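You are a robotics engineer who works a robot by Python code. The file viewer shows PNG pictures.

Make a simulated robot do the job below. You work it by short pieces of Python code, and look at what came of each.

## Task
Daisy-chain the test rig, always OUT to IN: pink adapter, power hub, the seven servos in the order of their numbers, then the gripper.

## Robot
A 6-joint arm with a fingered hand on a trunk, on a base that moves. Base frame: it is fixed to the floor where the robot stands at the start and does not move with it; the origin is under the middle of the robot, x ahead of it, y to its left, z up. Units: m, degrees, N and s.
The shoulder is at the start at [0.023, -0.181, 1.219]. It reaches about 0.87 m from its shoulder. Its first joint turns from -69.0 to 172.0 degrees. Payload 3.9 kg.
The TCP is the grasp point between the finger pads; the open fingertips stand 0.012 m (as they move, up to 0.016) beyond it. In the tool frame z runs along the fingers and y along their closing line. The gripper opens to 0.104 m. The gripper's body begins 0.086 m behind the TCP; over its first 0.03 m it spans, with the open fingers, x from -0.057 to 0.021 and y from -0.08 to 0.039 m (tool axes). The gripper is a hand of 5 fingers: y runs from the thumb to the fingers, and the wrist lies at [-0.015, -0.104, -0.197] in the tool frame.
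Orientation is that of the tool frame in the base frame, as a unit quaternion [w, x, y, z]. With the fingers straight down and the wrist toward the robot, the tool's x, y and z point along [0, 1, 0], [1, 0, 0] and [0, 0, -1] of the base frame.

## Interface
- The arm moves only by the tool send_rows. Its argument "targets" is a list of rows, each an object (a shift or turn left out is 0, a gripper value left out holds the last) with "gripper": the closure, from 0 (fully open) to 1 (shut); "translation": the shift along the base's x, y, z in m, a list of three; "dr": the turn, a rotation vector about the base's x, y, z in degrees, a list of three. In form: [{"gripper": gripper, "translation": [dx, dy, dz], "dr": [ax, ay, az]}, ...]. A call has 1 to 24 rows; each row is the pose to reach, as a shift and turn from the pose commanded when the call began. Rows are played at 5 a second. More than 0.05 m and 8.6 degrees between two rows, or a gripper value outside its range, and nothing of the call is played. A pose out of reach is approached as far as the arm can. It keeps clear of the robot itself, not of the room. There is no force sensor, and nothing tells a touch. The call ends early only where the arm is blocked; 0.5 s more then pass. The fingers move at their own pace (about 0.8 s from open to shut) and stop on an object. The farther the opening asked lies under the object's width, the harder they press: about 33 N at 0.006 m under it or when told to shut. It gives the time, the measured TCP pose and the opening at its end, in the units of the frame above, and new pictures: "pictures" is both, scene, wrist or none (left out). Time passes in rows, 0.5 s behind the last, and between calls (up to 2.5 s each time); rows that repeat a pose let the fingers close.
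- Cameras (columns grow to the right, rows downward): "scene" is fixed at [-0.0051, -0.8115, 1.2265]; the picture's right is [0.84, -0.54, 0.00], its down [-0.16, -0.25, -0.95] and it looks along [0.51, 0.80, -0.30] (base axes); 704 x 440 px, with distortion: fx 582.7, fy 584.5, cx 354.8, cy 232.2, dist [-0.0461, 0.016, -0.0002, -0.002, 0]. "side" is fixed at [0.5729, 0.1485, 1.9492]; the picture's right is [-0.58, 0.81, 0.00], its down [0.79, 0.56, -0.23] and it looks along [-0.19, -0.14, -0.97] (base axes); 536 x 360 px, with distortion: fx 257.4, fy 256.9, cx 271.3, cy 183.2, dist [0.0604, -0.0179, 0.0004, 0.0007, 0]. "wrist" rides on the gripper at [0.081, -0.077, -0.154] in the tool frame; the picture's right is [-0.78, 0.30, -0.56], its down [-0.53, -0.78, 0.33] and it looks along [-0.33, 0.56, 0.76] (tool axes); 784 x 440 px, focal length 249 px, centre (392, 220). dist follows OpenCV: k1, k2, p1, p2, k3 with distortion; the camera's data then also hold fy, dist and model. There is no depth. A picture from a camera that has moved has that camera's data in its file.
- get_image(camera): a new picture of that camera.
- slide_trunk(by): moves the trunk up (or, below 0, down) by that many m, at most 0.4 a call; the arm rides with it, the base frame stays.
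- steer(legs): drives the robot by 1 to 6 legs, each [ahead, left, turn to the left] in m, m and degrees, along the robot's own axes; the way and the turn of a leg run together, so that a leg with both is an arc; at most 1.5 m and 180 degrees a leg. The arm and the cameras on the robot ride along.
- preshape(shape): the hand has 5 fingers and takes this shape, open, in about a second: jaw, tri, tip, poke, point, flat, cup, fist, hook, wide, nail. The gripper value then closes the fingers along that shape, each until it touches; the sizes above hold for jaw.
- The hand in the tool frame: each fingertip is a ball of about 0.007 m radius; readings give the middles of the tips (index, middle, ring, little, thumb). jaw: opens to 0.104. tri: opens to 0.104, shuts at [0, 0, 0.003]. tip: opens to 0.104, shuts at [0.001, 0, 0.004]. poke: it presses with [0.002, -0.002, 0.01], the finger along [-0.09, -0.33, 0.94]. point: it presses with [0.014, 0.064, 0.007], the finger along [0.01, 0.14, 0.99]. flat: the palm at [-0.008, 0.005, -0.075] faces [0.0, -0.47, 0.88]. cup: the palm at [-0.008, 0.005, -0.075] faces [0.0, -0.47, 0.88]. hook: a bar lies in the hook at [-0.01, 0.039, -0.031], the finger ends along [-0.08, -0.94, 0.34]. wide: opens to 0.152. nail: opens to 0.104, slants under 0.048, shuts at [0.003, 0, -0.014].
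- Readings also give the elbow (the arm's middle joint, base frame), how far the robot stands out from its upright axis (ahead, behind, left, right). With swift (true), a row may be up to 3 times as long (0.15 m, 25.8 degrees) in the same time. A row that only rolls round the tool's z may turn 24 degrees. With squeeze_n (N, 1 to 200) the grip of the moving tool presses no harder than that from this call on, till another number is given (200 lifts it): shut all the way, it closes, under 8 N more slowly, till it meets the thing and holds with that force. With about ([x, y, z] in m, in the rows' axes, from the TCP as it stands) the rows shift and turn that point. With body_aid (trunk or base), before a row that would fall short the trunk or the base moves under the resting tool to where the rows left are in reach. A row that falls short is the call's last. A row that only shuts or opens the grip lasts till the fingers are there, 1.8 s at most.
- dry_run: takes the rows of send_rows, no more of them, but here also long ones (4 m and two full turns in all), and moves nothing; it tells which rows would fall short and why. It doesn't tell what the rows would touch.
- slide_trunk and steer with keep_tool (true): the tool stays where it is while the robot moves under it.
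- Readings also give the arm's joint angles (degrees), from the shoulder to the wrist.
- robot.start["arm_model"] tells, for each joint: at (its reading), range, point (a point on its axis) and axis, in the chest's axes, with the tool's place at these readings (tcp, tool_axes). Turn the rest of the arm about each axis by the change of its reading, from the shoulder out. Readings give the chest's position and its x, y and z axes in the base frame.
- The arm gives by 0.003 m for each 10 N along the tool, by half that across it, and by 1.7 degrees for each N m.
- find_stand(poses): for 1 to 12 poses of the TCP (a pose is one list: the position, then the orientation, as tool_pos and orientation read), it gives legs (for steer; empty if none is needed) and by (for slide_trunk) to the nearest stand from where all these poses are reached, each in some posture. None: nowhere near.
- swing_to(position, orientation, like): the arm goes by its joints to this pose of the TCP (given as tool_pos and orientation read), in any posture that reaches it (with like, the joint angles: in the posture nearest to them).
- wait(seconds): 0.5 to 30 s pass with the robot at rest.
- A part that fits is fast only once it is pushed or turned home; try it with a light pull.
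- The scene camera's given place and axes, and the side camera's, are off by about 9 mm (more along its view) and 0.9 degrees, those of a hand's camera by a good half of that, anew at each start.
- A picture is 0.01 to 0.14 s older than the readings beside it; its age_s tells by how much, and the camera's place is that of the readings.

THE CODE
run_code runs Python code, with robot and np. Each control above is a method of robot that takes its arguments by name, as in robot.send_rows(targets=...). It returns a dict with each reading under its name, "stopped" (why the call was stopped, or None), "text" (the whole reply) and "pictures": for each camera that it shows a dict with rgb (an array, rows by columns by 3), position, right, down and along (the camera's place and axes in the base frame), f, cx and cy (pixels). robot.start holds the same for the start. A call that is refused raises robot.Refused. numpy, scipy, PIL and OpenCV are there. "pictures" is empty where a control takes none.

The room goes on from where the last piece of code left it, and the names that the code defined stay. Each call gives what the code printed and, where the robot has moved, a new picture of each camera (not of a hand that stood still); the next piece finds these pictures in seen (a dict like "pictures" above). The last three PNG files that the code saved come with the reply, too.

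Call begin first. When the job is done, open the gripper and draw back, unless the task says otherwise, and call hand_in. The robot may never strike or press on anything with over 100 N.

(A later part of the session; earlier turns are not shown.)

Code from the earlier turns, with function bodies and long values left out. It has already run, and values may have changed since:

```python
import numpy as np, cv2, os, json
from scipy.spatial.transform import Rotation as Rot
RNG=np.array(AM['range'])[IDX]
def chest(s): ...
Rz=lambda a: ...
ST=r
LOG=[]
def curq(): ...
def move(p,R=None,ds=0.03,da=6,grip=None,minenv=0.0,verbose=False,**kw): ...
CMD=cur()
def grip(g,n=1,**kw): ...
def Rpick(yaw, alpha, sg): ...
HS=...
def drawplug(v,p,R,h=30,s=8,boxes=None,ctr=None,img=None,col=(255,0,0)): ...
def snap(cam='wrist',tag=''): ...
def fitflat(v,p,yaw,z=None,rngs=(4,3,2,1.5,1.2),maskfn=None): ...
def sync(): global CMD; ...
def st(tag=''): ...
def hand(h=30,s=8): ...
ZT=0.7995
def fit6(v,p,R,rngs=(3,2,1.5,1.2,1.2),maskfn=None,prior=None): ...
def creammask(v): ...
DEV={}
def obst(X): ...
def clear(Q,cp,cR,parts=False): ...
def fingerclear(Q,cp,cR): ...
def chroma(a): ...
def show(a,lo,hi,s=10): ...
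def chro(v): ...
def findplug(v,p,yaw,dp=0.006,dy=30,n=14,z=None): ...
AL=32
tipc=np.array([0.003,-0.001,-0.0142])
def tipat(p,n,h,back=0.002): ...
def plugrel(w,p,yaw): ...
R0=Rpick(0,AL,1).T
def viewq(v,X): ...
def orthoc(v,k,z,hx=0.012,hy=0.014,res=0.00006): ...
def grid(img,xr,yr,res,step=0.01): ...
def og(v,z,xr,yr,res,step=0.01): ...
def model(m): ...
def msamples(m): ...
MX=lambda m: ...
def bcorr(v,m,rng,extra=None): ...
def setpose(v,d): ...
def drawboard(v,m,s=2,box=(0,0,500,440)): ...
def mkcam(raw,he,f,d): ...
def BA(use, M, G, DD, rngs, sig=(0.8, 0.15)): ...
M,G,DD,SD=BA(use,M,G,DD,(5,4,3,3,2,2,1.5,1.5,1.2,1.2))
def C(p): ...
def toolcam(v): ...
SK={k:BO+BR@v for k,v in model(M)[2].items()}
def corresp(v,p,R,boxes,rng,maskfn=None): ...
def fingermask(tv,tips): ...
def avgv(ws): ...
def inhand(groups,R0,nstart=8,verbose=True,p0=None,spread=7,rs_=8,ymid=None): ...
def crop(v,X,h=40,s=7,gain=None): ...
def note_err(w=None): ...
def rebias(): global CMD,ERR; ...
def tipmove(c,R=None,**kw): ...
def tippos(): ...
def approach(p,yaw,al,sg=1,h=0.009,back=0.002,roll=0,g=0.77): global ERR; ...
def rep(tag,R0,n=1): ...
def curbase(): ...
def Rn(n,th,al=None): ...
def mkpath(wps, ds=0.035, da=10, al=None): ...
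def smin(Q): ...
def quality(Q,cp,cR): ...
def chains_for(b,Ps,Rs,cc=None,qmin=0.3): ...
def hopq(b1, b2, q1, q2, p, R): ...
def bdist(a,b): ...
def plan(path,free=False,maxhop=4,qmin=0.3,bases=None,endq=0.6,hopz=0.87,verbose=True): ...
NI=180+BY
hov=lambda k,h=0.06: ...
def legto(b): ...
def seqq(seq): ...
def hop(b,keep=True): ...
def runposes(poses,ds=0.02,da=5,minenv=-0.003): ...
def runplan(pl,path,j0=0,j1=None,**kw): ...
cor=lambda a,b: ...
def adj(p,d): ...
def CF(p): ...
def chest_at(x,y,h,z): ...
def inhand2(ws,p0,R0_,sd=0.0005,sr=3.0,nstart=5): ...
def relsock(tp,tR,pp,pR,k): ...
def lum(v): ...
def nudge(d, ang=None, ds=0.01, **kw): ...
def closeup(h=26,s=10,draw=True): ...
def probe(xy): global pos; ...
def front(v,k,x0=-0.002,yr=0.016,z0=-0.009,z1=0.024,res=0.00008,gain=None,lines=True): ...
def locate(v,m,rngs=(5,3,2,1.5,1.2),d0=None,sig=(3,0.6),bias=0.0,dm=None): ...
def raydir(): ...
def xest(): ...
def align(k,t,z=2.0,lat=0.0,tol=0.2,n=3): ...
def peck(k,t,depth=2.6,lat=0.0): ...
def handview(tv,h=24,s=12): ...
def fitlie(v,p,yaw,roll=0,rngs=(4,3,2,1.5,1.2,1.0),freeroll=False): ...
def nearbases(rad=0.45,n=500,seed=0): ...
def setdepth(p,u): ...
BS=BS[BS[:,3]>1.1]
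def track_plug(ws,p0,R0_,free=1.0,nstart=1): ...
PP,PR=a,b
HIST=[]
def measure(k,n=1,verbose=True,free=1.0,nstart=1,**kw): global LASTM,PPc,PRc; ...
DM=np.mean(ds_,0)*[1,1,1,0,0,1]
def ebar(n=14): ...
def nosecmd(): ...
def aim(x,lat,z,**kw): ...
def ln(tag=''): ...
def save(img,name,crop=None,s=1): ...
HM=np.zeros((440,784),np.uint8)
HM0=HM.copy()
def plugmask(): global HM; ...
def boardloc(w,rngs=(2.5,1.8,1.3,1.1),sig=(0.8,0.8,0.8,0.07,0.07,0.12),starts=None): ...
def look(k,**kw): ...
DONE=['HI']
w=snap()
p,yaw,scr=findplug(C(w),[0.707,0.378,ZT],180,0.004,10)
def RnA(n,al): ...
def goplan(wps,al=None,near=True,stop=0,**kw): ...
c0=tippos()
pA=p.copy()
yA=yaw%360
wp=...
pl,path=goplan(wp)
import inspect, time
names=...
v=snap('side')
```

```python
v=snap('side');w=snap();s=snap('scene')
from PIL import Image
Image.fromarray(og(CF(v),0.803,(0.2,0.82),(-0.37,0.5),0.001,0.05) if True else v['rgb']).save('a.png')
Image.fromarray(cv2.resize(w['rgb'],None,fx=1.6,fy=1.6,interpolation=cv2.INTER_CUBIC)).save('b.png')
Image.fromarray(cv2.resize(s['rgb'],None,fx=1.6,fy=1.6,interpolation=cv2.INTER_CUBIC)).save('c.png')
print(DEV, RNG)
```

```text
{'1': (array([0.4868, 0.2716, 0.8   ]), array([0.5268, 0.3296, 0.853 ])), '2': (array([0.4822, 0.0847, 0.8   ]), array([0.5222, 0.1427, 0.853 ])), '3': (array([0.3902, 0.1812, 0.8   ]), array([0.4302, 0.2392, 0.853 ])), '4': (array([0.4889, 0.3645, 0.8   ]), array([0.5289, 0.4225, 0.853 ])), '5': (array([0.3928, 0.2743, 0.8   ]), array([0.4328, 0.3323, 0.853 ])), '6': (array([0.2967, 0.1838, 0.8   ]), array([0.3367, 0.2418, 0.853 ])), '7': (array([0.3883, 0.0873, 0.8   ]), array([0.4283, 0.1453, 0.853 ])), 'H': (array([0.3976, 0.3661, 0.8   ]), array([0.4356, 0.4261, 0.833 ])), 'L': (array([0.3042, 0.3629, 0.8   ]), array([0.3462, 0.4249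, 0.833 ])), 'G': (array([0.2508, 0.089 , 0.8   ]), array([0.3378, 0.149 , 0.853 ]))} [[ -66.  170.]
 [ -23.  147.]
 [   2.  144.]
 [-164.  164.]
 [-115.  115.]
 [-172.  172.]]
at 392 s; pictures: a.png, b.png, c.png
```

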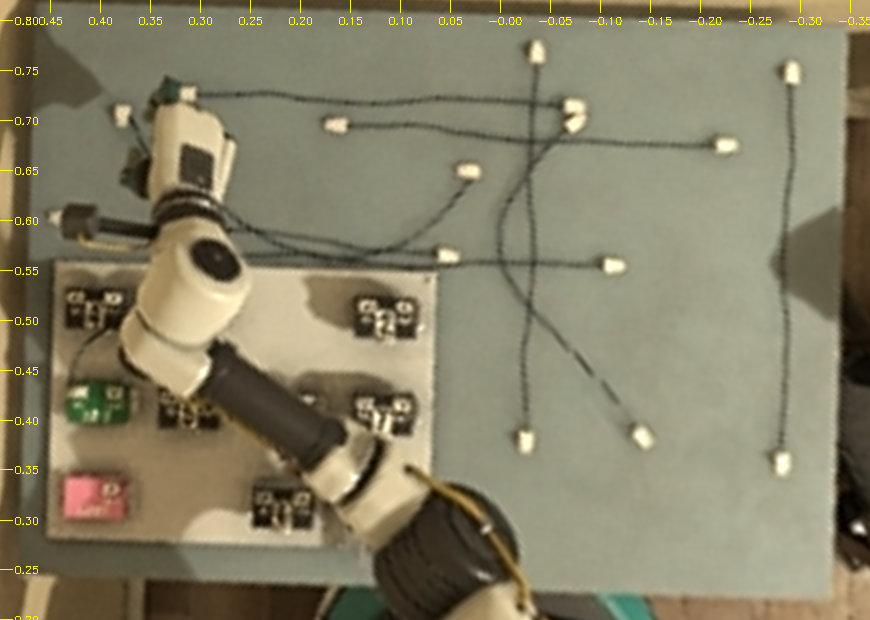

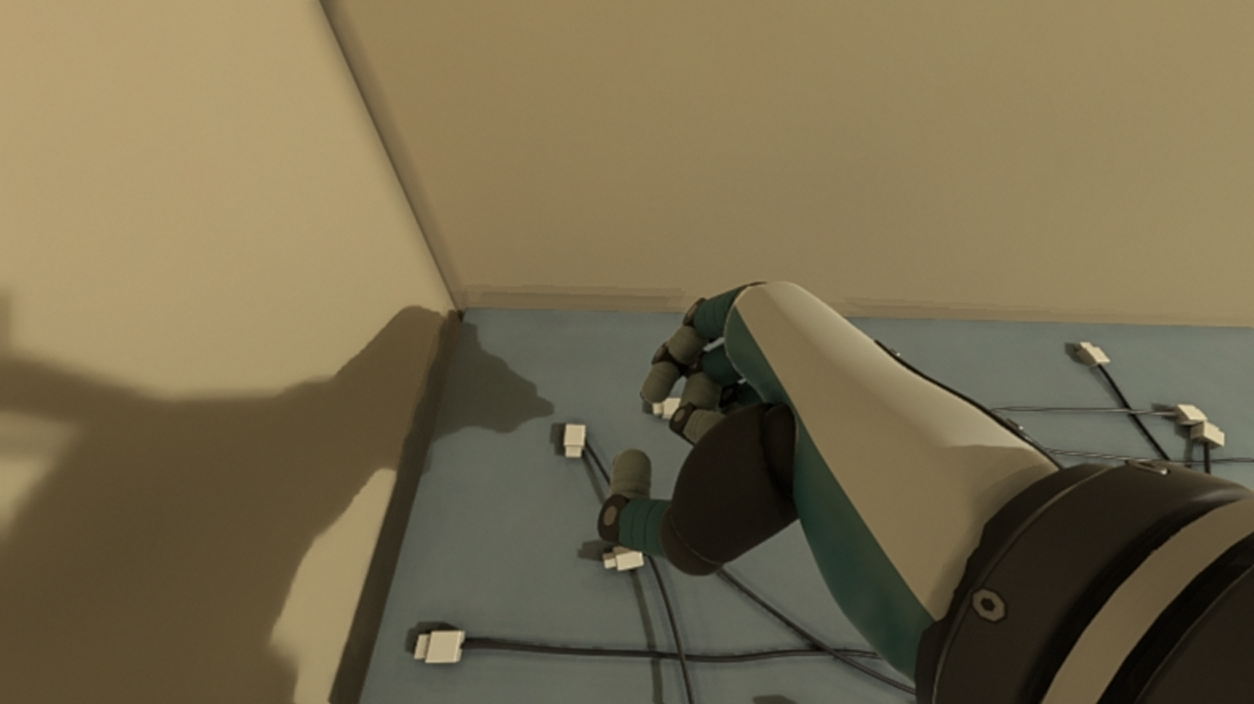

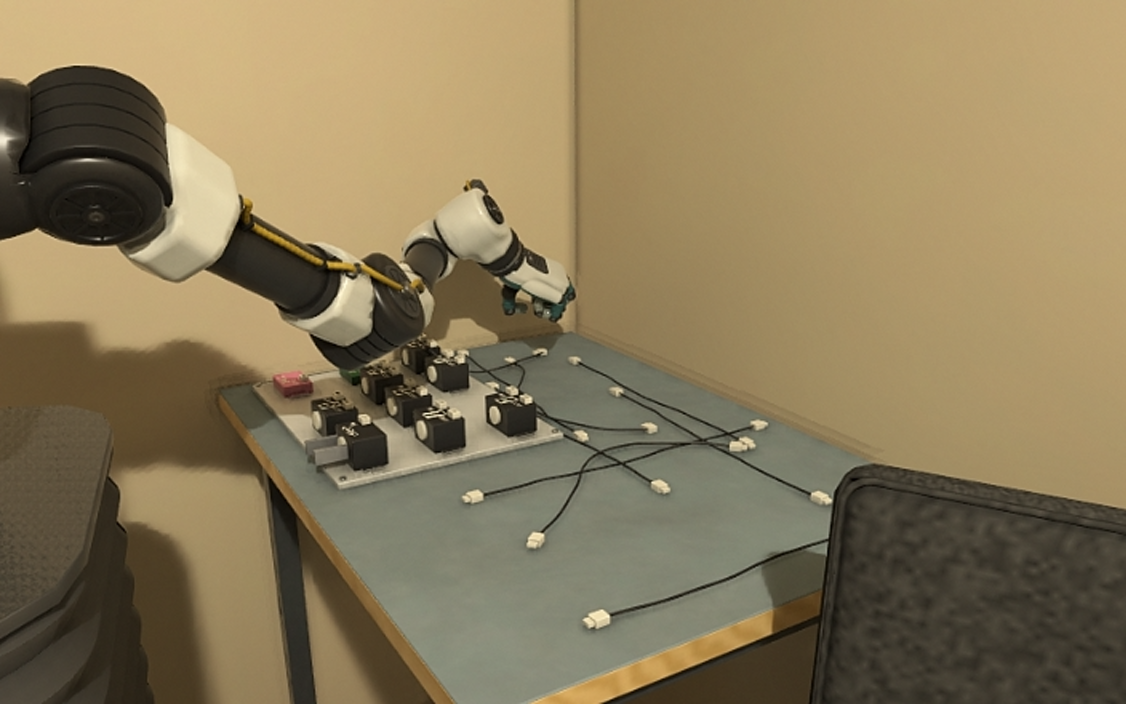

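```python
print(pA,yA,len(BS),tipc,HS)
def cover(wps,bases=None,qmin=0.3):
    path=mkpath(wps);Ps=np.array([p for p,R in path]);Rs=np.array([R for p,R in path])
    CH=[c for b in (BS if bases is None else bases) for c in chains_for(b,Ps,Rs,qmin=qmin)]
    full=[c for c in CH if c['j0']==0 and c['j1']==len(path)-1]
    return np.array([sum(c['j0']<=j<=c['j1'] for c in CH) for j in range(len(path))]),sorted(full,key=lambda c:-c['u'].min())
t=time.time()
for th in (32,45,60):
    cv,full=cover([[.7065,.378,.812,177,th],[.665,.39,.83,110,th]])
    print(th,cv,len(full),[(np.round(c['b'],2),round(c['u'].min(),2),np.round(c['Q'][0])) for c in full[:2]],time.time()-t)
```

```text
[0.7065 0.3784 0.8033] 176.73314050326 965 [ 0.003  -0.001  -0.0142] [[ 0.081 -0.077 -0.154  0.028]
 [ 0.04  -0.075 -0.15   0.018]
 [-0.015 -0.07  -0.15   0.045]
 [-0.015 -0.04  -0.115  0.038]
 [-0.015 -0.01  -0.085  0.038]
 [ 0.005  0.02  -0.06   0.018]
 [-0.04   0.015 -0.065  0.018]
 [ 0.    -0.04  -0.06   0.018]]
32 [ 15  34  73  92  91 102 138 148] 6 [(array([-0.01,  0.09, 81.92,  1.25]), np.float64(0.57), array([ 15.,  58.,  49.,  85., -54., -51.])), (array([ 0.02,  0.06, 77.84,  1.17]), np.float64(0.56), array([ 13.,  63.,  74.,  79., -57., -29.]))] 1.526202917098999
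45 [ 70  86  97 104 108 126 119  82] 3 [(array([ 0.03,  0.06, 86.42,  1.25]), np.float64(0.5), array([-20.,  68.,  79.,  66., -26., -12.])), (array([ 0.  ,  0.07, 85.8 ,  1.33]), np.float64(0.42), array([  8.,  51.,  47.,  74., -35., -52.]))] 2.7913191318511963
60 [104 113 125 114 110  77  42   0] 0 [] 4.046050548553467
at 392 s; pictures: none, as the robot has not moved
```

```python
t=time.time()
tp=tippos();print(tp)
path=mkpath([[*tp,70,0],[.68,.35,.90,110,25],[.7065,.378,.885,177,36],[.7065,.378,.83,177,36],[.7065,.378,.812,177,36]])
pl=plan(path,bases=np.r_[BS,nearbases(n=200)],endq=0.45,qmin=0.3,hopz=0.86);print(time.time()-t)
```

```text
[0.675 0.345 0.89 ]
cover [332 365 350 327 303 294 210 165 167 148 116  70  47  47  38  28]
hop 1 154 125 reach 15 of 15
base [-0.12 -0.07 78.3   1.17] poses 0 0 u 1.28 [ 47.  39.  48.  -3. -60.  91.] [ 47.  39.  48.  -3. -60.  91.]
base [-0.    0.02 73.27  1.17] poses 0 15 u 0.99 [ 17.  42.  97.   2. -83. 106.] [ 42.  44.  55.  55. -68. -42.]
4.013593912124634
at 392 s; pictures: none, as the robot has not moved
```

```python
runplan(pl,path,0,len(path)-2,ds=0.03,da=7)
w=snap();p,yaw,s_=findplug(C(w),pA,yA);print(p,yaw,s_,tippos())
save(drawplug(C(w),p,Rz(yaw),h=50,s=6),'a.png')
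```

```text
hop to [-0.006  0.017 73.3    1.168] want [-0.004  0.018 73.274  1.169] u 0.94 tool moved [ 0.7 -3.9 -1.2] q [ 16.  42.  97.   2. -83. 106.]
[0.7055 0.3787 0.8033] 176.42705475088925 52.89378044001219 [0.7065 0.378  0.83  ]
at 403 s; pictures: scene, wrist, side, a.png
```

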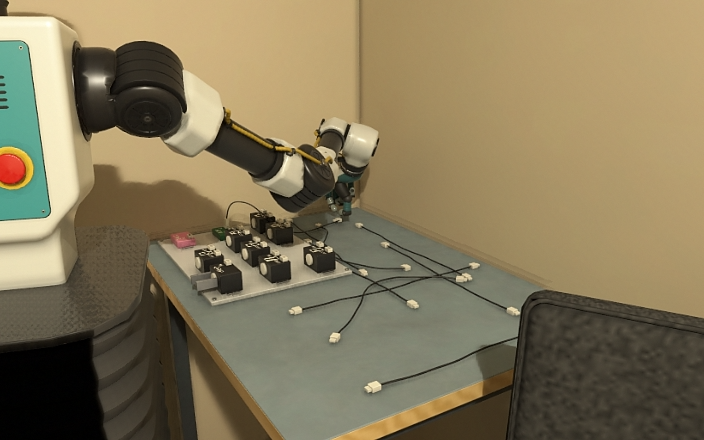

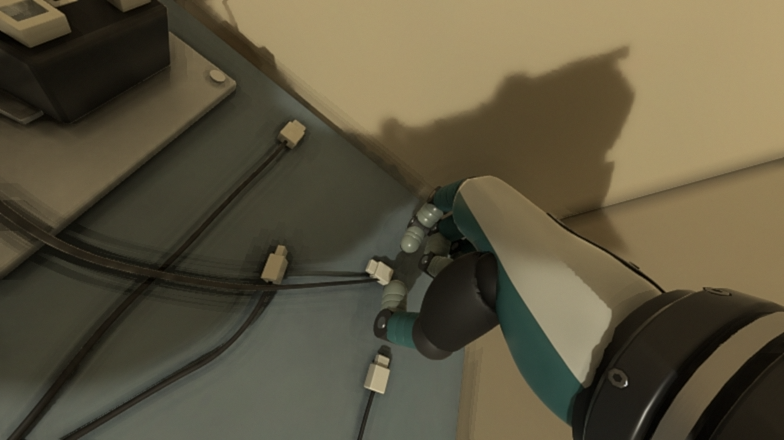

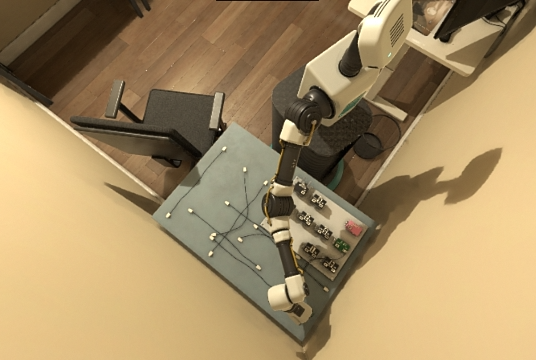

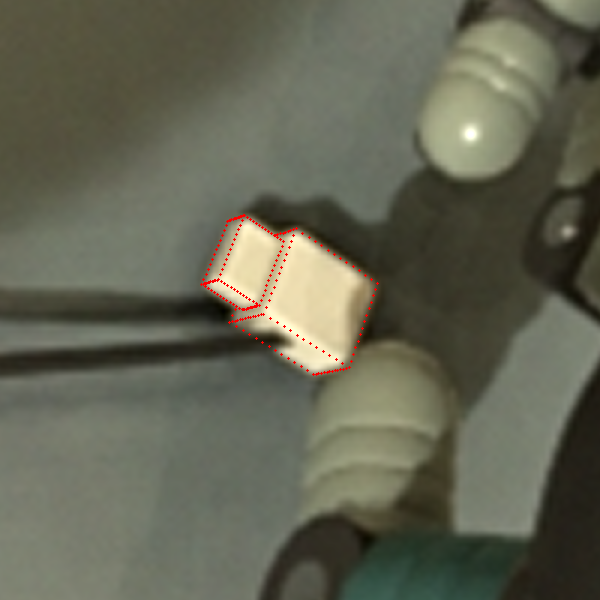

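```python
p,yaw=approach(p,yaw,-4,h=0.008,back=0.002)
grip(0.85,3,squeeze_n=5);grip(1.0,4,squeeze_n=8);st('pinched')
move(CMD[0]+[0,0,0.012],ds=0.006,minenv=-0.03);st('lifted')
w=snap();save(crop(C(w),tippos(),50,6)[0],'a.png')
tp=tippos()
for tgt in ([.672,.39,100],[.67,.39,110],[.665,.39,90]):
    path=mkpath([[*tp,yaw,36],[tgt[0],tgt[1],.825,tgt[2],30],[tgt[0],tgt[1],.81,tgt[2],30],[tgt[0],tgt[1],.84,tgt[2],30],[tgt[0],tgt[1],.84,tgt[2],0],[tgt[0],tgt[1],.81,tgt[2],0]])
    own=chains_for(curbase(),np.array([a for a,b in path]),np.array([b for a,b in path]),chest(ST),qmin=0.05)
    print(tgt,len(path),[(c['j0'],c['j1'],np.round(c['u'],1)) for c in own if c['j0']==0])
```

```text
plug [0.7061 0.3787 0.8033] 175.7 spread [0.5 0.1 0. ] scores [57, 52, 56] bias [-0.6  1.9 -2. ]
down dp [ 1.5 -1.5  0.3] w 0.0251 [0.0022, 0.0198, -0.0137] [0.0031, -0.0199, -0.0158]
pinched dp [ 1.3 -0.   0.6] w 0.0079 [0.0044, 0.0106, -0.0139] [0.0035, -0.0118, -0.0152]
lifted dp [ 1.9 -0.   0.9] w 0.0074 [0.0048, 0.0112, -0.013] [0.0024, -0.0118, -0.0153]
[0.672, 0.39, 100] 15 [(np.int64(0), np.int64(14), array([1. , 1.2, 1.3, 1.2, 0.9, 0.6, 0.4, 0.2, 0.2, 0.1, 0.3, 0.2, 0.7, 0.9, 0.4]))]
[0.67, 0.39, 110] 14 [(np.int64(0), np.int64(7), array([1. , 1.3, 1.3, 1.2, 0.9, 0.6, 0.3, 0.2]))]
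[0.665, 0.39, 90] 16 [(np.int64(0), np.int64(11), array([1. , 1.3, 1.3, 1.2, 0.8, 0.6, 0.3, 0.2, 0.2, 0.1, 0.1, 0.1]))]
at 410 s; pictures: scene, wrist, side, a.png
```

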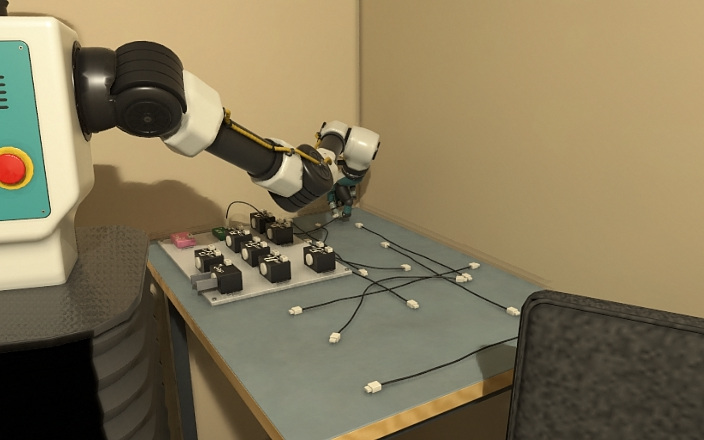

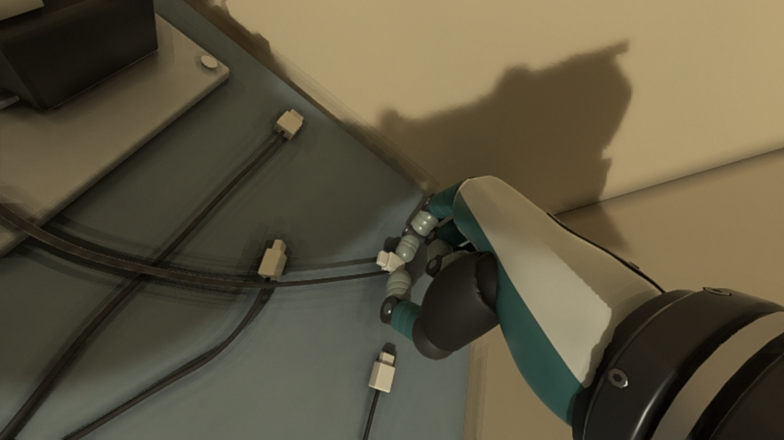

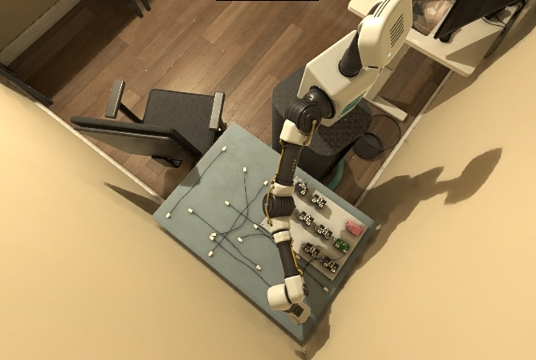

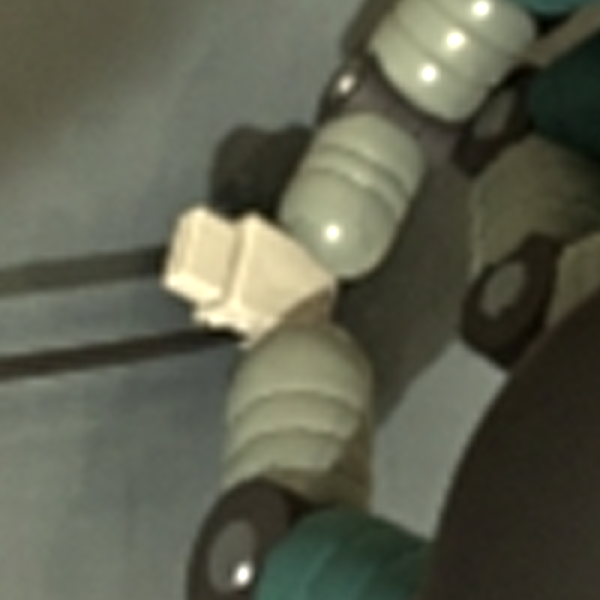

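```python
tp=tippos();tgt=[.672,.392,105]
path=mkpath([[*tp,yaw,36],[.69,.385,.84,150,34],[tgt[0],tgt[1],.84,tgt[2],30],[tgt[0],tgt[1],.815,tgt[2],30]])
pl=plan(path,bases=np.r_[BS[::2],nearbases(n=300)],endq=0.6,qmin=0.4,hopz=0.845)
runplan(pl,path,ds=0.02,da=7);st('over')
tipmove([tgt[0],tgt[1],ZT+0.009],ds=0.004,minenv=-0.02);st('down')
grip(0.77,4);move(CMD[0]+[0,0,0.022],ds=0.008,minenv=-0.03)
w=snap();p,yaw,s_=findplug(C(w),[tgt[0],tgt[1],0.8],tgt[2]);print(p,yaw,s_,tippos())
save(drawplug(C(w),p,Rz(yaw),h=50,s=6),'a.png')
```

```text
cover [ 87 141 258 310 277 277 374 400 385 343]
no plan
Traceback (most recent call last):
  File "code106", line 4, in <module>
    runplan(pl,path,ds=0.02,da=7);st('over')
    ~~~~~~~^^^^^^^^^^^^^^^^^^^^^^
  File "code54", line 45, in runplan
    for i,(c,a,b) in enumerate(pl):
                     ~~~~~~~~~^^^^
TypeError: 'NoneType' object is not iterable
at 410 s; pictures: none, as the robot has not moved
```

```python
pl=plan(path,bases=np.r_[BS[::2],nearbases(n=300)],endq=0.6,qmin=0.4,hopz=0.82)
runplan(pl,path,ds=0.02,da=7);st('over')
tipmove([tgt[0],tgt[1],ZT+0.009],ds=0.004,minenv=-0.02);st('down')
grip(0.77,4);move(CMD[0]+[0,0,0.022],ds=0.008,minenv=-0.03)
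w=snap();p,yaw,s_=findplug(C(w),[tgt[0],tgt[1],0.8],tgt[2]);print(p,yaw,s_,tippos())
save(drawplug(C(w),p,Rz(yaw),h=50,s=6),'a.png')
```

```text
cover [ 87 141 258 310 277 277 374 400 385 343]
hop 1 190 159 reach 9 of 9
base [-0.01  0.02 73.3   1.17] poses 0 4 u 1.02 [ 43.  44.  55.  54. -68. -40.] [ 32.  41.  75.  29. -69.  12.]
base [-0.03 -0.01 84.56  1.17] poses 4 9 u 1.02 [ 15.  61.  74.  45. -57.  23.] [ 22.  48.  72.  15. -73.  60.]
hop to [-0.025 -0.008 84.6    1.169] want [-0.029 -0.006 84.557  1.168] u 0.94 tool moved [ 0.1 -0.5 -0.5] q [ 15.  61.  75.  44. -58.  24.]
over dp [1.4 2.1 0.6] w 0.0073 [0.0048, 0.0112, -0.013] [0.0028, -0.0116, -0.016]
down dp [1.1 1.8 0.2] w 0.0073 [0.0048, 0.0112, -0.013] [0.0028, -0.0116, -0.016]
[0.6743 0.3964 0.8033] 109.68708715403153 62.91805691177443 [0.672  0.392  0.8305]
at 421 s; pictures: scene, wrist, side, a.png
```

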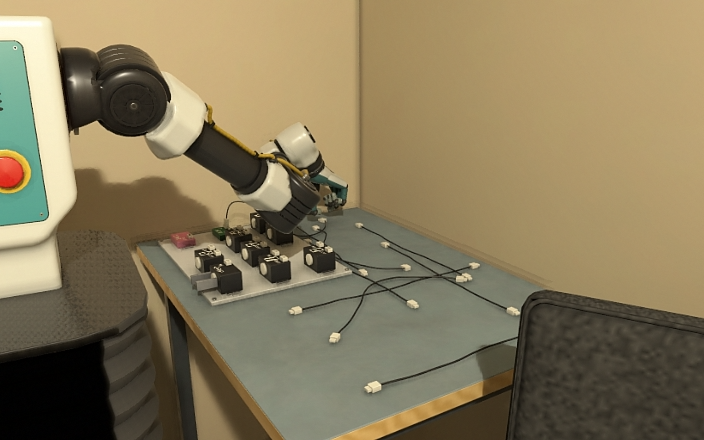

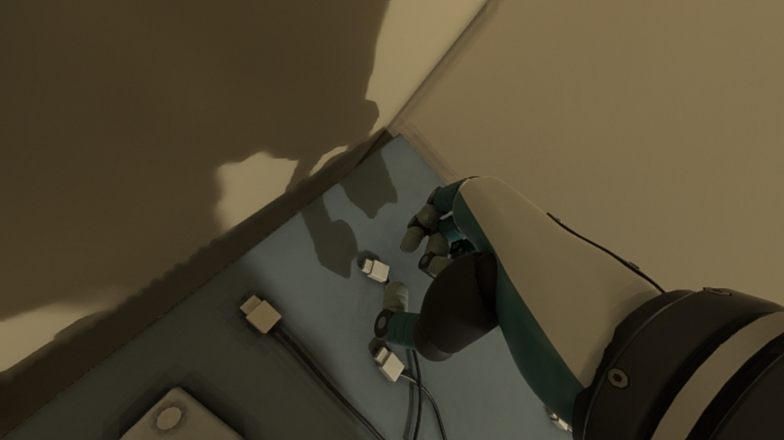

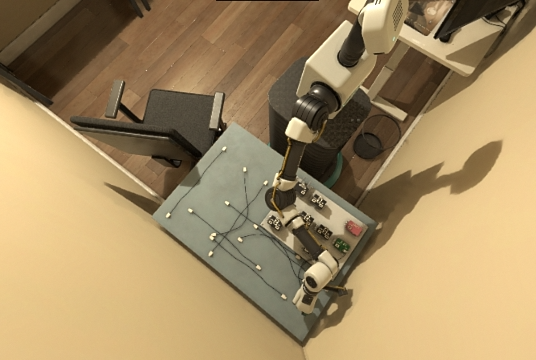

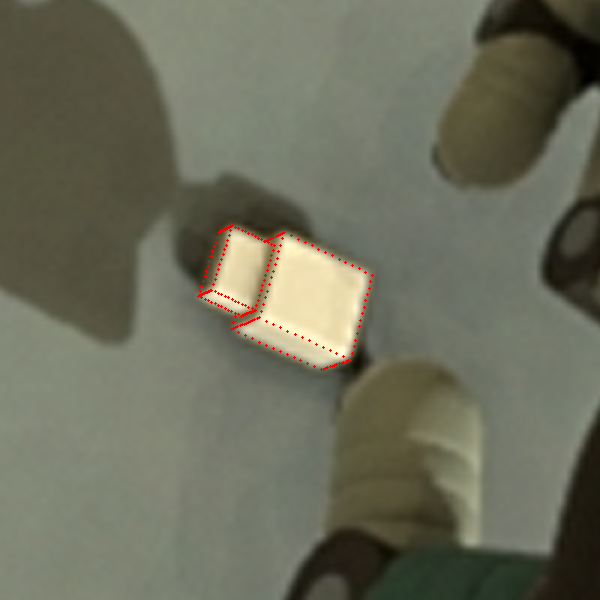

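```python
pA,yA=p,yaw
D0=list(DONE)
order=['HI','LO','HO','1I','1O','2I','2O','3I','3O','4I','4O','5I','5O','6I','6O','7I','7O','GI']
for k_ in order:
    DONE[:]=order[:order.index(k_)]
    out=[]
    for al in (30,32,35,38):
        R=Rn(NI,90,al);pp_=hov(k_,-0.0065)-R@tipc;X=pp_+HS[:,:3]@R.T;d=obst(X)-HS[:,3];out.append((round(d.min()*1000,1),int(d.argmin())))
    print(k_,out)
DONE[:]=D0
tp=tippos()
pl,path=goplan([[*tp,105,30],[*pA[:2],.84,yA,0],[*pA[:2],.812,yA,0]],hopz=0.82,qmin=0.4)
```

```text
HI [(np.float64(5.8), 0), (np.float64(11.2), 0), (np.float64(16.6), 5), (np.float64(17.9), 5)]
LO [(np.float64(15.1), 5), (np.float64(15.9), 5), (np.float64(17.3), 5), (np.float64(18.6), 5)]
HO [(np.float64(-0.4), 7), (np.float64(-0.1), 7), (np.float64(0.5), 7), (np.float64(1.4), 7)]
1I [(np.float64(-8.8), 0), (np.float64(-5.3), 0), (np.float64(1.3), 0), (np.float64(8.8), 0)]
1O [(np.float64(-10.3), 0), (np.float64(-6.6), 0), (np.float64(0.3), 0), (np.float64(8.0), 0)]
2I [(np.float64(4.3), 0), (np.float64(6.5), 0), (np.float64(11.1), 0), (np.float64(16.9), 0)]
2O [(np.float64(13.5), 5), (np.float64(14.5), 5), (np.float64(15.9), 5), (np.float64(17.4), 5)]
3I [(np.float64(-16.2), 0), (np.float64(-11.3), 0), (np.float64(-3.4), 0), (np.float64(4.6), 0)]
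3O [(np.float64(-18.3), 0), (np.float64(-12.8), 0), (np.float64(-4.4), 0), (np.float64(3.9), 0)]
4I [(np.float64(9.6), 0), (np.float64(12.7), 0), (np.float64(16.2), 0), (np.float64(19.6), 5)]
4O [(np.float64(12.3), 0), (np.float64(13.8), 0), (np.float64(16.0), 5), (np.float64(17.5), 5)]
5I [(np.float64(12.2), 0), (np.float64(13.7), 0), (np.float64(16.9), 0), (np.float64(19.0), 5)]
5O [(np.float64(12.2), 0), (np.float64(13.7), 0), (np.float64(16.0), 5), (np.float64(17.4), 5)]
6I [(np.float64(14.8), 5), (np.float64(15.8), 5), (np.float64(17.2), 5), (np.float64(18.7), 5)]
6O [(np.float64(13.5), 5), (np.float64(14.4), 5), (np.float64(15.9), 5), (np.float64(17.4), 5)]
7I [(np.float64(0.6), 0), (np.float64(3.0), 0), (np.float64(7.8), 0), (np.float64(13.8), 0)]
7O [(np.float64(13.5), 5), (np.float64(14.4), 5), (np.float64(15.9), 5), (np.float64(17.4), 5)]
GI [(np.float64(11.9), 5), (np.float64(13.2), 5), (np.float64(15.2), 5), (np.float64(17.1), 5)]
base [-0.02 -0.01 84.6   1.17] poses 0 5 u 0.78 [ 23.  49.  73.  16. -75.  60.] [ -1.  62.  77.  40. -34.  79.]
at 421 s; pictures: none, as the robot has not moved
```

```python
def pick(p,yaw,al=None,back=0.002,h=0.009):
    global PP,PR,R0,AL
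    if al is not None: AL=al
    R0=Rpick(0,AL,1).T
    p,yaw=approach(p,yaw,AL,h=h,back=back)
    grip(0.85,3,squeeze_n=5);move(CMD[0]+[0,0,-0.003],ds=0.0015,minenv=-0.03)
    grip(1.0,4,squeeze_n=15);st('shut')
    move(CMD[0]+[0,0,0.0065],ds=0.0035,minenv=-0.03);grip(1.0,3,squeeze_n=12)
    move(CMD[0]+[0,0,0.012],ds=0.006,minenv=-0.03)
    return hold()
def hold():
    global PP,PR
    im,pp,pR=rep('held',R0,3)
    PP=setdepth(pp,0.0100);PR=R0@Rot.from_rotvec([0,1.2,1.5],degrees=True).as_matrix()
    PP,PR,s_,x,tv=track_plug(LOG[-3:],PP,PR,2,3)
    print('PP',np.round(PP*1000,2),'rpy',np.round(Rot.from_matrix(R0.T@PR).as_rotvec(degrees=True),1),'score',round(s_))
    return drawplug(tv,PP,PR,h=26,s=9)
runplan(pl,path,0,len(path)-2,ds=0.03,da=7)
im=pick(pA,yA,32);save(im,'a.png')
```

```text
plug [0.6726 0.3972 0.8033] 109.3 spread [0.24 0.24 0.  ] scores [34, 40, 42] bias [0.6 0.8 0.1]
down dp [-1.  -1.9  0.1] w 0.0241 [0.0019, 0.0196, -0.0146] [0.0025, -0.0207, -0.0154]
shut dp [-0.3 -1.4  2.6] w 0.0079 [0.0031, 0.01, -0.0138] [0.0034, -0.0118, -0.0159]
held dp [-0.9  0.4  1.6] w 0.0071 [0.0039, 0.0096, -0.0139] [0.0026, -0.0126, -0.0155]
   fit 30.8 p [ 2.45 -0.67 -9.39] mid [-2.3  0.5  4.9] rpy [-4.9  1.9  2.7] px [397.44 267.79]
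PP [ 2.88 -0.91 -9.99] rpy [-0.1  1.5  3.4] score 30
at 432 s; pictures: scene, wrist, side, a.png
```

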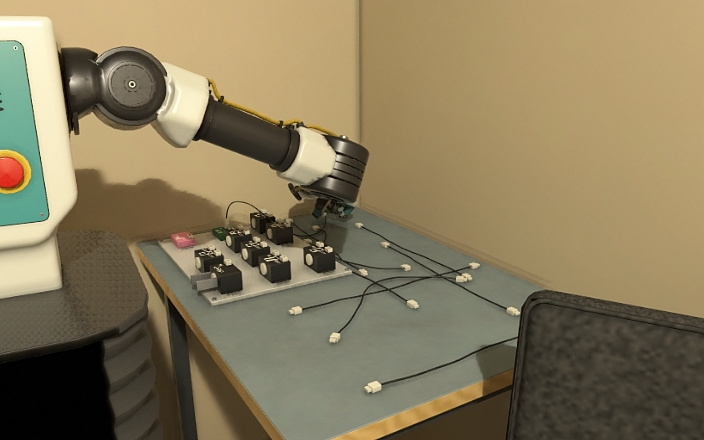

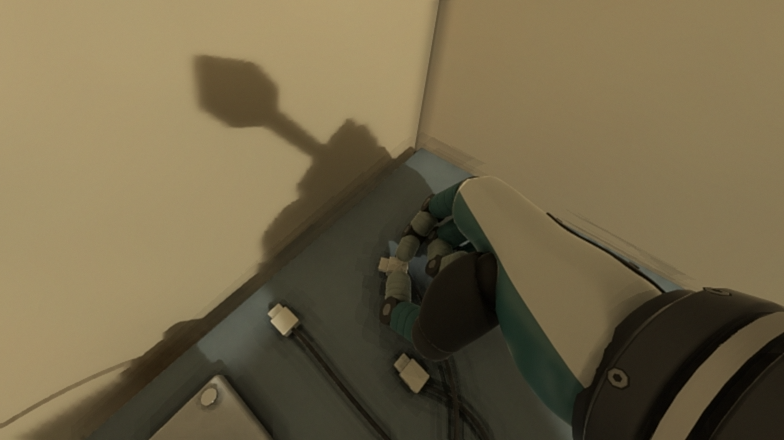

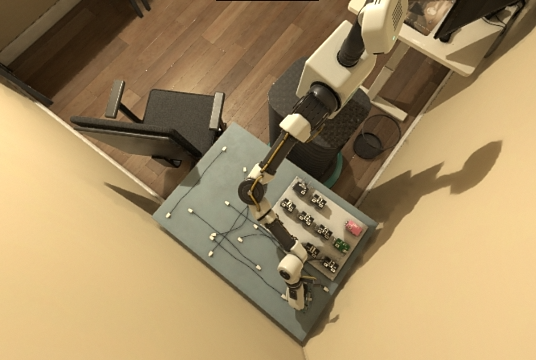

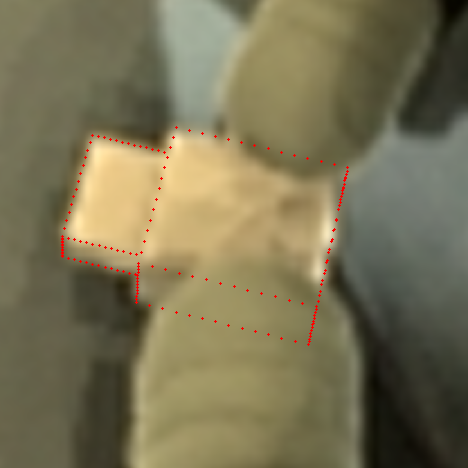

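```python
k='LO';tp=tippos()
wps=[[*tp,109.3,0],[.655,.385,.90,125,20],[.58,.38,1.03,160,55],[.45,.40,1.11,NI,70],[.31,.41,1.08,NI,75],[.21,.41,.94,NI,80],[.27,.395,.91,NI,90],[*hov(k),NI,90],[*hov(k,0),NI,90]]
path=mkpath(wps);t=time.time()
pl=plan(path,bases=np.r_[BS,nearbases(n=100)],qmin=0.35,hopz=0.86);print(time.time()-t,len(path))
print([round(np.linalg.norm(np.array(w_[:3])-SK['HI']-[0,0,0.015]),3) for w_ in wps])
```

```text
cover [157 162 182 194 207 236 275 332 359 393 430 463 473 517 489 490 478 457 432 430 415 407 361 345 338 370 400 374 386 372]
no plan
16.03253149986267 30
[np.float64(0.247), np.float64(0.236), np.float64(0.243), np.float64(0.268), np.float64(0.264), np.float64(0.238), np.float64(0.172), np.float64(0.123), np.float64(0.105)]
at 432 s; pictures: none, as the robot has not moved
```

```python
own=chains_for(curbase(),np.array([a for a,b in path]),np.array([b for a,b in path]),chest(ST),qmin=0.05)
print([(c['j0'],c['j1'],np.round(c['u'],1),np.round(c['Q'][0]),np.round(c['Q'][-1])) for c in own],curq())
t=time.time();pl=plan(path,bases=np.r_[BS[::2],nearbases(n=200)],qmin=0.35,hopz=0.80);print(time.time()-t,len(path))
```

```text
[(np.int64(0), np.int64(3), array([0.8, 0.9, 0.7, 0.4]), array([   0.,   70.,   58., -104.,   28., -135.]), array([  -1.,   84.,   67., -102.,   44., -145.])), (np.int64(0), np.int64(1), array([0.9, 0.7]), array([ -4.,  65.,  79.,  40., -34.,  83.]), array([ -7.,  72.,  84.,  46., -38.,  78.])), (np.int64(0), np.int64(0), array([0.4]), array([ -59.,  116.,   60., -121.,   -6.,  -51.]), array([ -59.,  116.,   60., -121.,   -6.,  -51.])), (np.int64(1), np.int64(1), array([0.2]), array([ -46.,  101.,   66.,  -37.,    4., -162.]), array([ -46.,  101.,   66.,  -37.,    4., -162.])), (np.int64(1), np.int64(1), array([0.3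]), array([-42.,  97.,  80.,  27., -11., 130.]), array([-42.,  97.,  80.,  27., -11., 130.])), (np.int64(2), np.int64(3), array([0.4, 0.4]), array([ -33.,   99.,   65.,  -69.,   19., -144.]), array([ -21.,   97.,   67.,  -84.,   31., -144.])), (np.int64(10), np.int64(14), array([0.3, 0.7, 1. , 1.1, 0.7]), array([  11.,  103.,  100., -114.,   65., -165.]), array([  -1.,  137.,  114., -106.,   47., -146.])), (np.int64(11), np.int64(12), array([0.3, 0.2]), array([  28.,   64.,  123.,   35., -101.,    9.]), array([  37.,   50.,  125.,   24., -112.,   -5.])), (np.int64(11), np.int64(16), array([0.4, 0.7, 0.8, 0.6, 0.4, 0.3]), array([ 12.,  89., 125.,  48., -82.,  28.]), array([ -6., 136., 140.,  49., -61.,  68.])), (np.int64(18), np.int64(18), array([0.4]), array([  45.,  -13.,  126.,  -46., -109.,  -54.]), array([  45.,  -13.,  126.,  -46., -109.,  -54.]))] [ -6.2  66.4  81.5  38.4 -33.6  86.5]
cover [185 187 206 217 233 239 280 334 366 366 398 415 425 437 388 376 351 325 307 289 267 254 223 199 209 231 256 246 271 241]
hop 1 106 104 reach 18 of 29
hop 2 700 68 reach 29 of 29
base [-0.02 -0.01 84.6   1.17] poses 0 0 u 0.92 [ -4.  65.  79.  40. -34.  83.] [ -4.  65.  79.  40. -34.  83.]
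base [-0.03 -0.05 62.76  1.17] poses 0 12 u 1.11 [ 53.  19.  45.  18. -47.  39.] [ 61.  -7.  92. -19. -99. -41.]
base [-0.23 -0.14 94.13  1.17] poses 12 29 u 0.98 [ 63.  54.  60.  19. -78. -35.] [ 12.  37.  87. -20. -58.  -2.]
14.834968090057373 30
at 432 s; pictures: none, as the robot has not moved
```

```python
tips=np.array([p_+R_@tipc for p_,R_ in path]);j=int(np.argmin(tips[:,0]));print(j)
runplan(pl,path,0,j,ds=0.025,da=6);st('out')
```

```text
23
hop to [-0.024 -0.054 62.3    1.168] want [-0.026 -0.054 62.759  1.17 ] u 0.94 tool moved [ 1.8 -6.7  0.4] q [ 52.  19.  48.  17. -49.  41.]
hop to [-0.238 -0.145 93.5    1.17 ] want [-0.235 -0.142 94.133  1.17 ] u 0.92 tool moved [ 2.4 -4.5  0.5] q [ 64.  54.  60.  18. -78. -36.]
out dp [-1.5 -1.1 -0.4] w 0.0084 [0.0036, 0.0103, -0.0141] [0.0029, -0.0119, -0.0165]
at 453 s; pictures: scene, wrist, side
```

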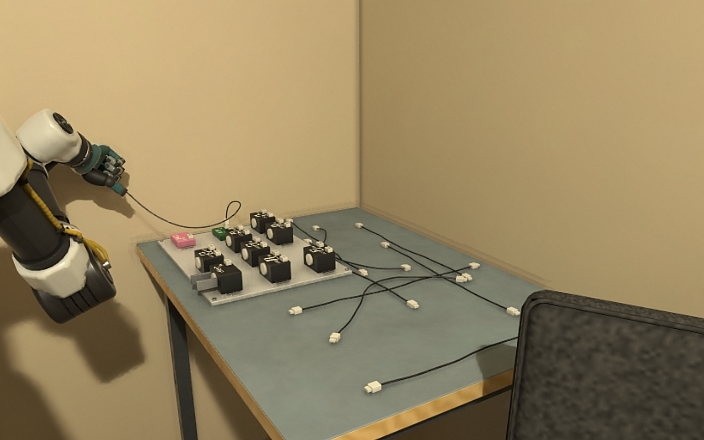

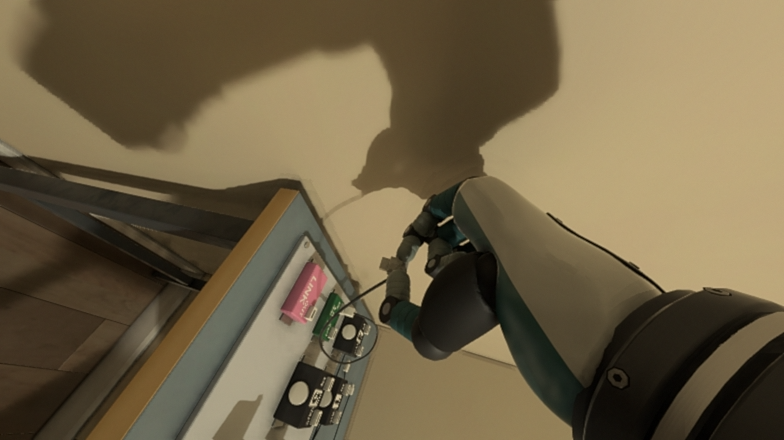

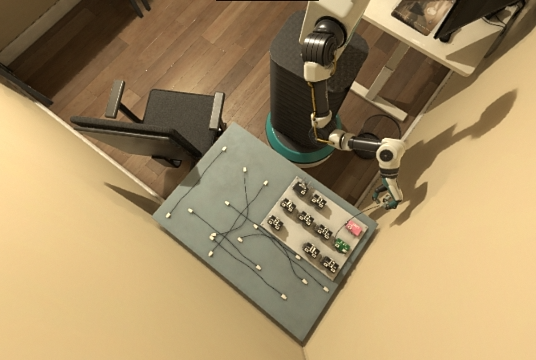

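```python
j2=int(np.argmin(np.linalg.norm(tips-hov(k),axis=1)))
runplan(pl,path,j,j2,ds=0.02,da=6);st('hover')
v=snap('side');w=snap();s=snap('scene')
save(og(CF(v),0.84,(0.2,0.62),(0.15,0.5),0.0005,0.05),'a.png');save(s,'b.png',(100,150,340,310),4);save(w,'c.png',(200,130,520,440),3)
```

```text
hover dp [ 0.2  0.4 -1.9] w 0.0084 [0.0036, 0.0103, -0.0141] [0.0029, -0.0119, -0.0165]
at 455 s; pictures: scene, wrist, side, a.png, b.png, c.png
```

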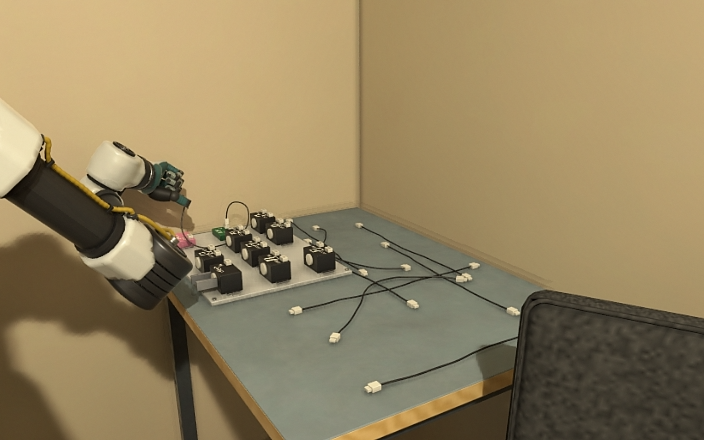

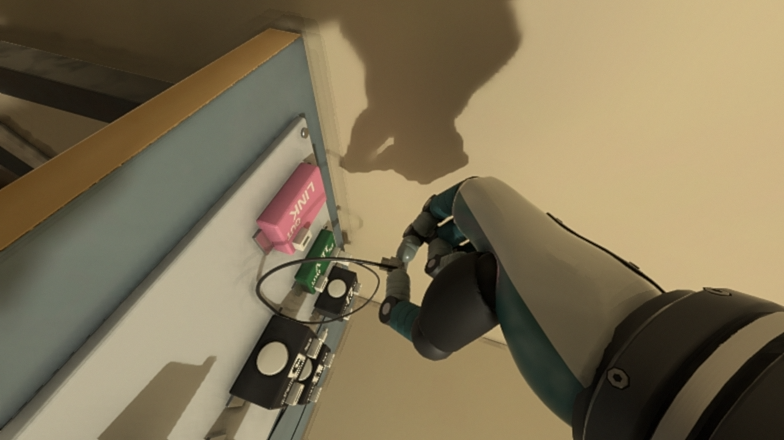

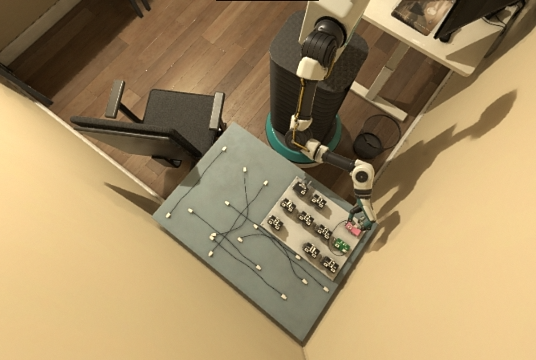

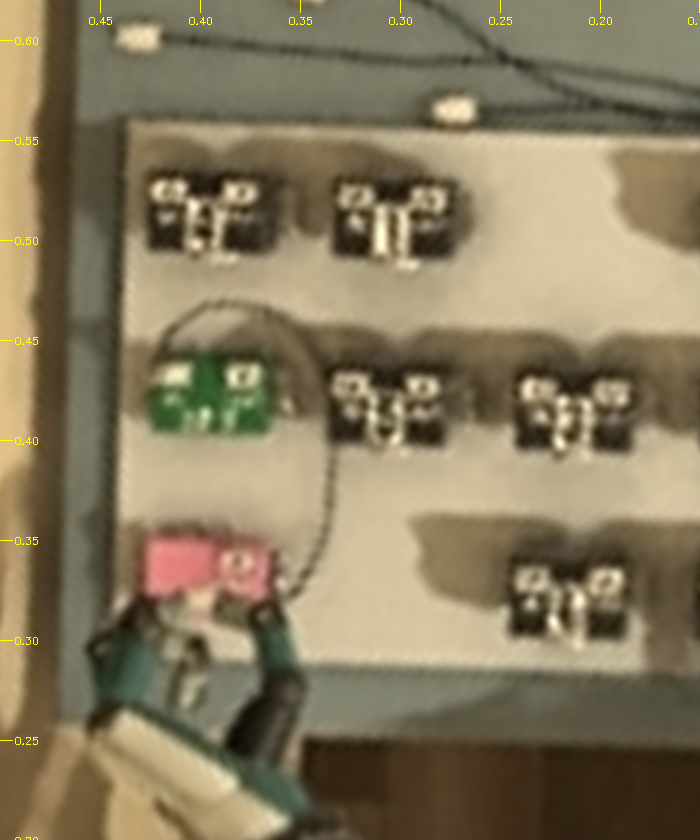

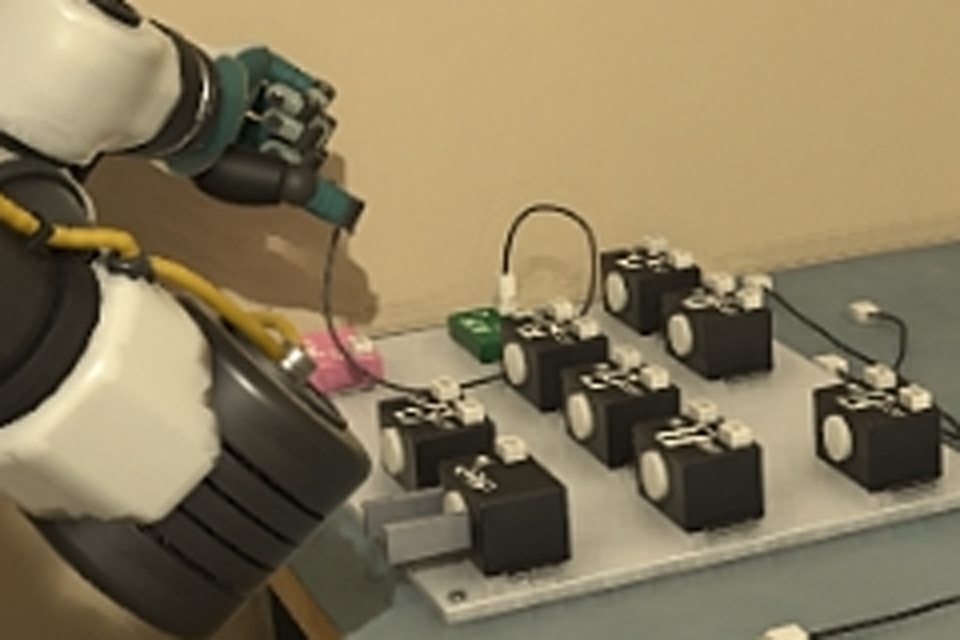

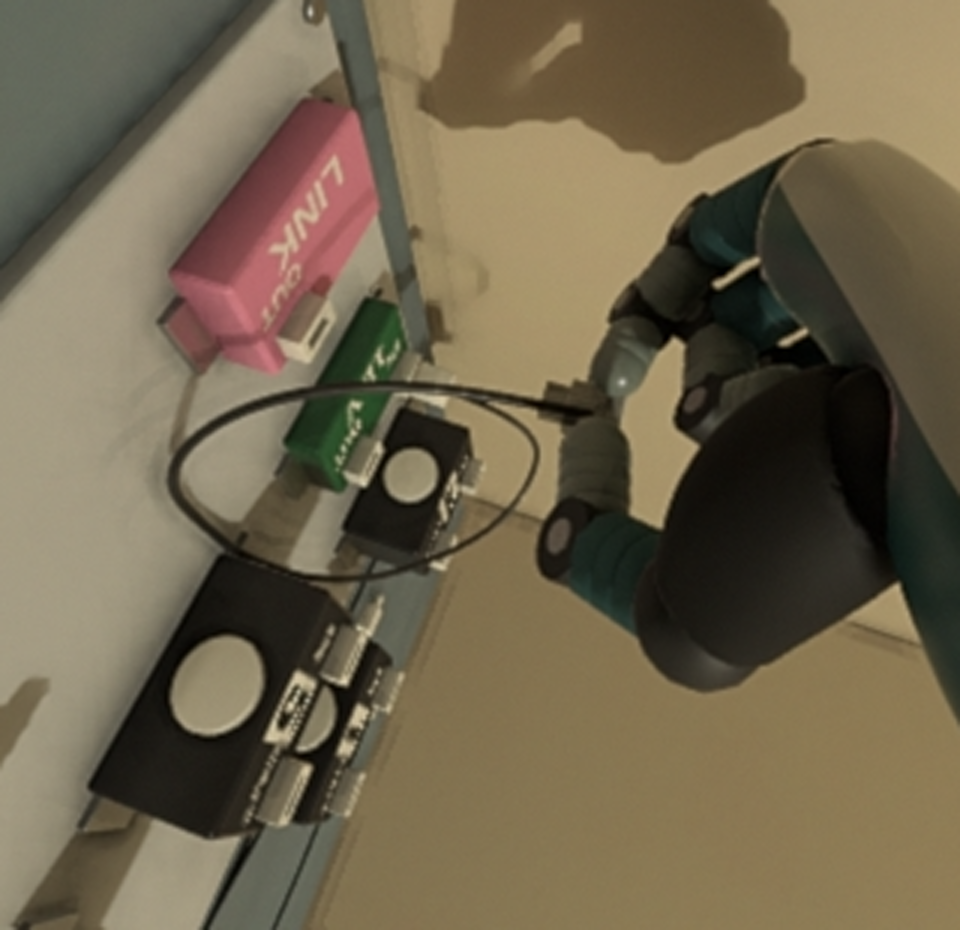

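```python
def prep(kk,zs=(45,35,25)):
    global k,HIST,DM,HM,PP,PR
    k=kk;HIST=[];DM=np.zeros(6);HM=HM0.copy()
    r,a=measure(k,2,free=2,nstart=4,rngs=(5,4,3,2,1.5,1.2),sig=(3,3,2,.07,.07,.4));DM=LASTM['d'].copy();ds=[];plugmask()
    for z in zs:
        nudge(np.array([0,0,z])-r,-a);r,a=measure(k,2,free=2,nstart=3,rngs=(3,2,1.5,1.2),sig=(2,2,1.5,.07,.07,.3));ds.append(LASTM['d'].copy());DM=np.mean(ds,0)
    plugmask()
    return r,a
r,a=prep('LO')
save(closeup(),'a.png');save(drawboard(LASTM['v'],M,2,(100,60,500,440)),'b.png')
```

```text
rel [-0.73 -0.62 58.24] lat -0.29 ang [-2.3 -1.4  1.7] | e [ 0.29 -0.37 -2.33] d [-0.4 -1.5  0.2] 50 0.65 | plug 30 [-0.14  0.33 -0.09] -1.0 w 0.0084
rel [-0.8   1.2  46.08] lat 1.54 ang [ 7.8 -0.2 -1.5] | e [-0.52  0.34 -0.67] d [-0.2 -1.8  0.9] 51 0.57 | plug 26 [ 0.41 -1.02  0.25] -8.8 w 0.0084
rel [-0.38 -1.83 34.75] lat -1.66 ang [-7.1  0.4  1.5] | e [-0.85 -0.91 -1.24] d [-0.9 -1.5  0.4] 45 0.65 | plug 28 [0.18 0.06 0.11] -1.8 w 0.0084
rel [-0.03 -0.77 26.58] lat -0.76 ang [-0.1 -0.1  1. ] | e [-0.89 -1.77  0.16] d [-0.1 -0.9  0.9] 36 0.7 | plug 31 [0.01 0.15 0.01] -1.9 w 0.0084
at 458 s; pictures: scene, wrist, side, a.png, b.png
```

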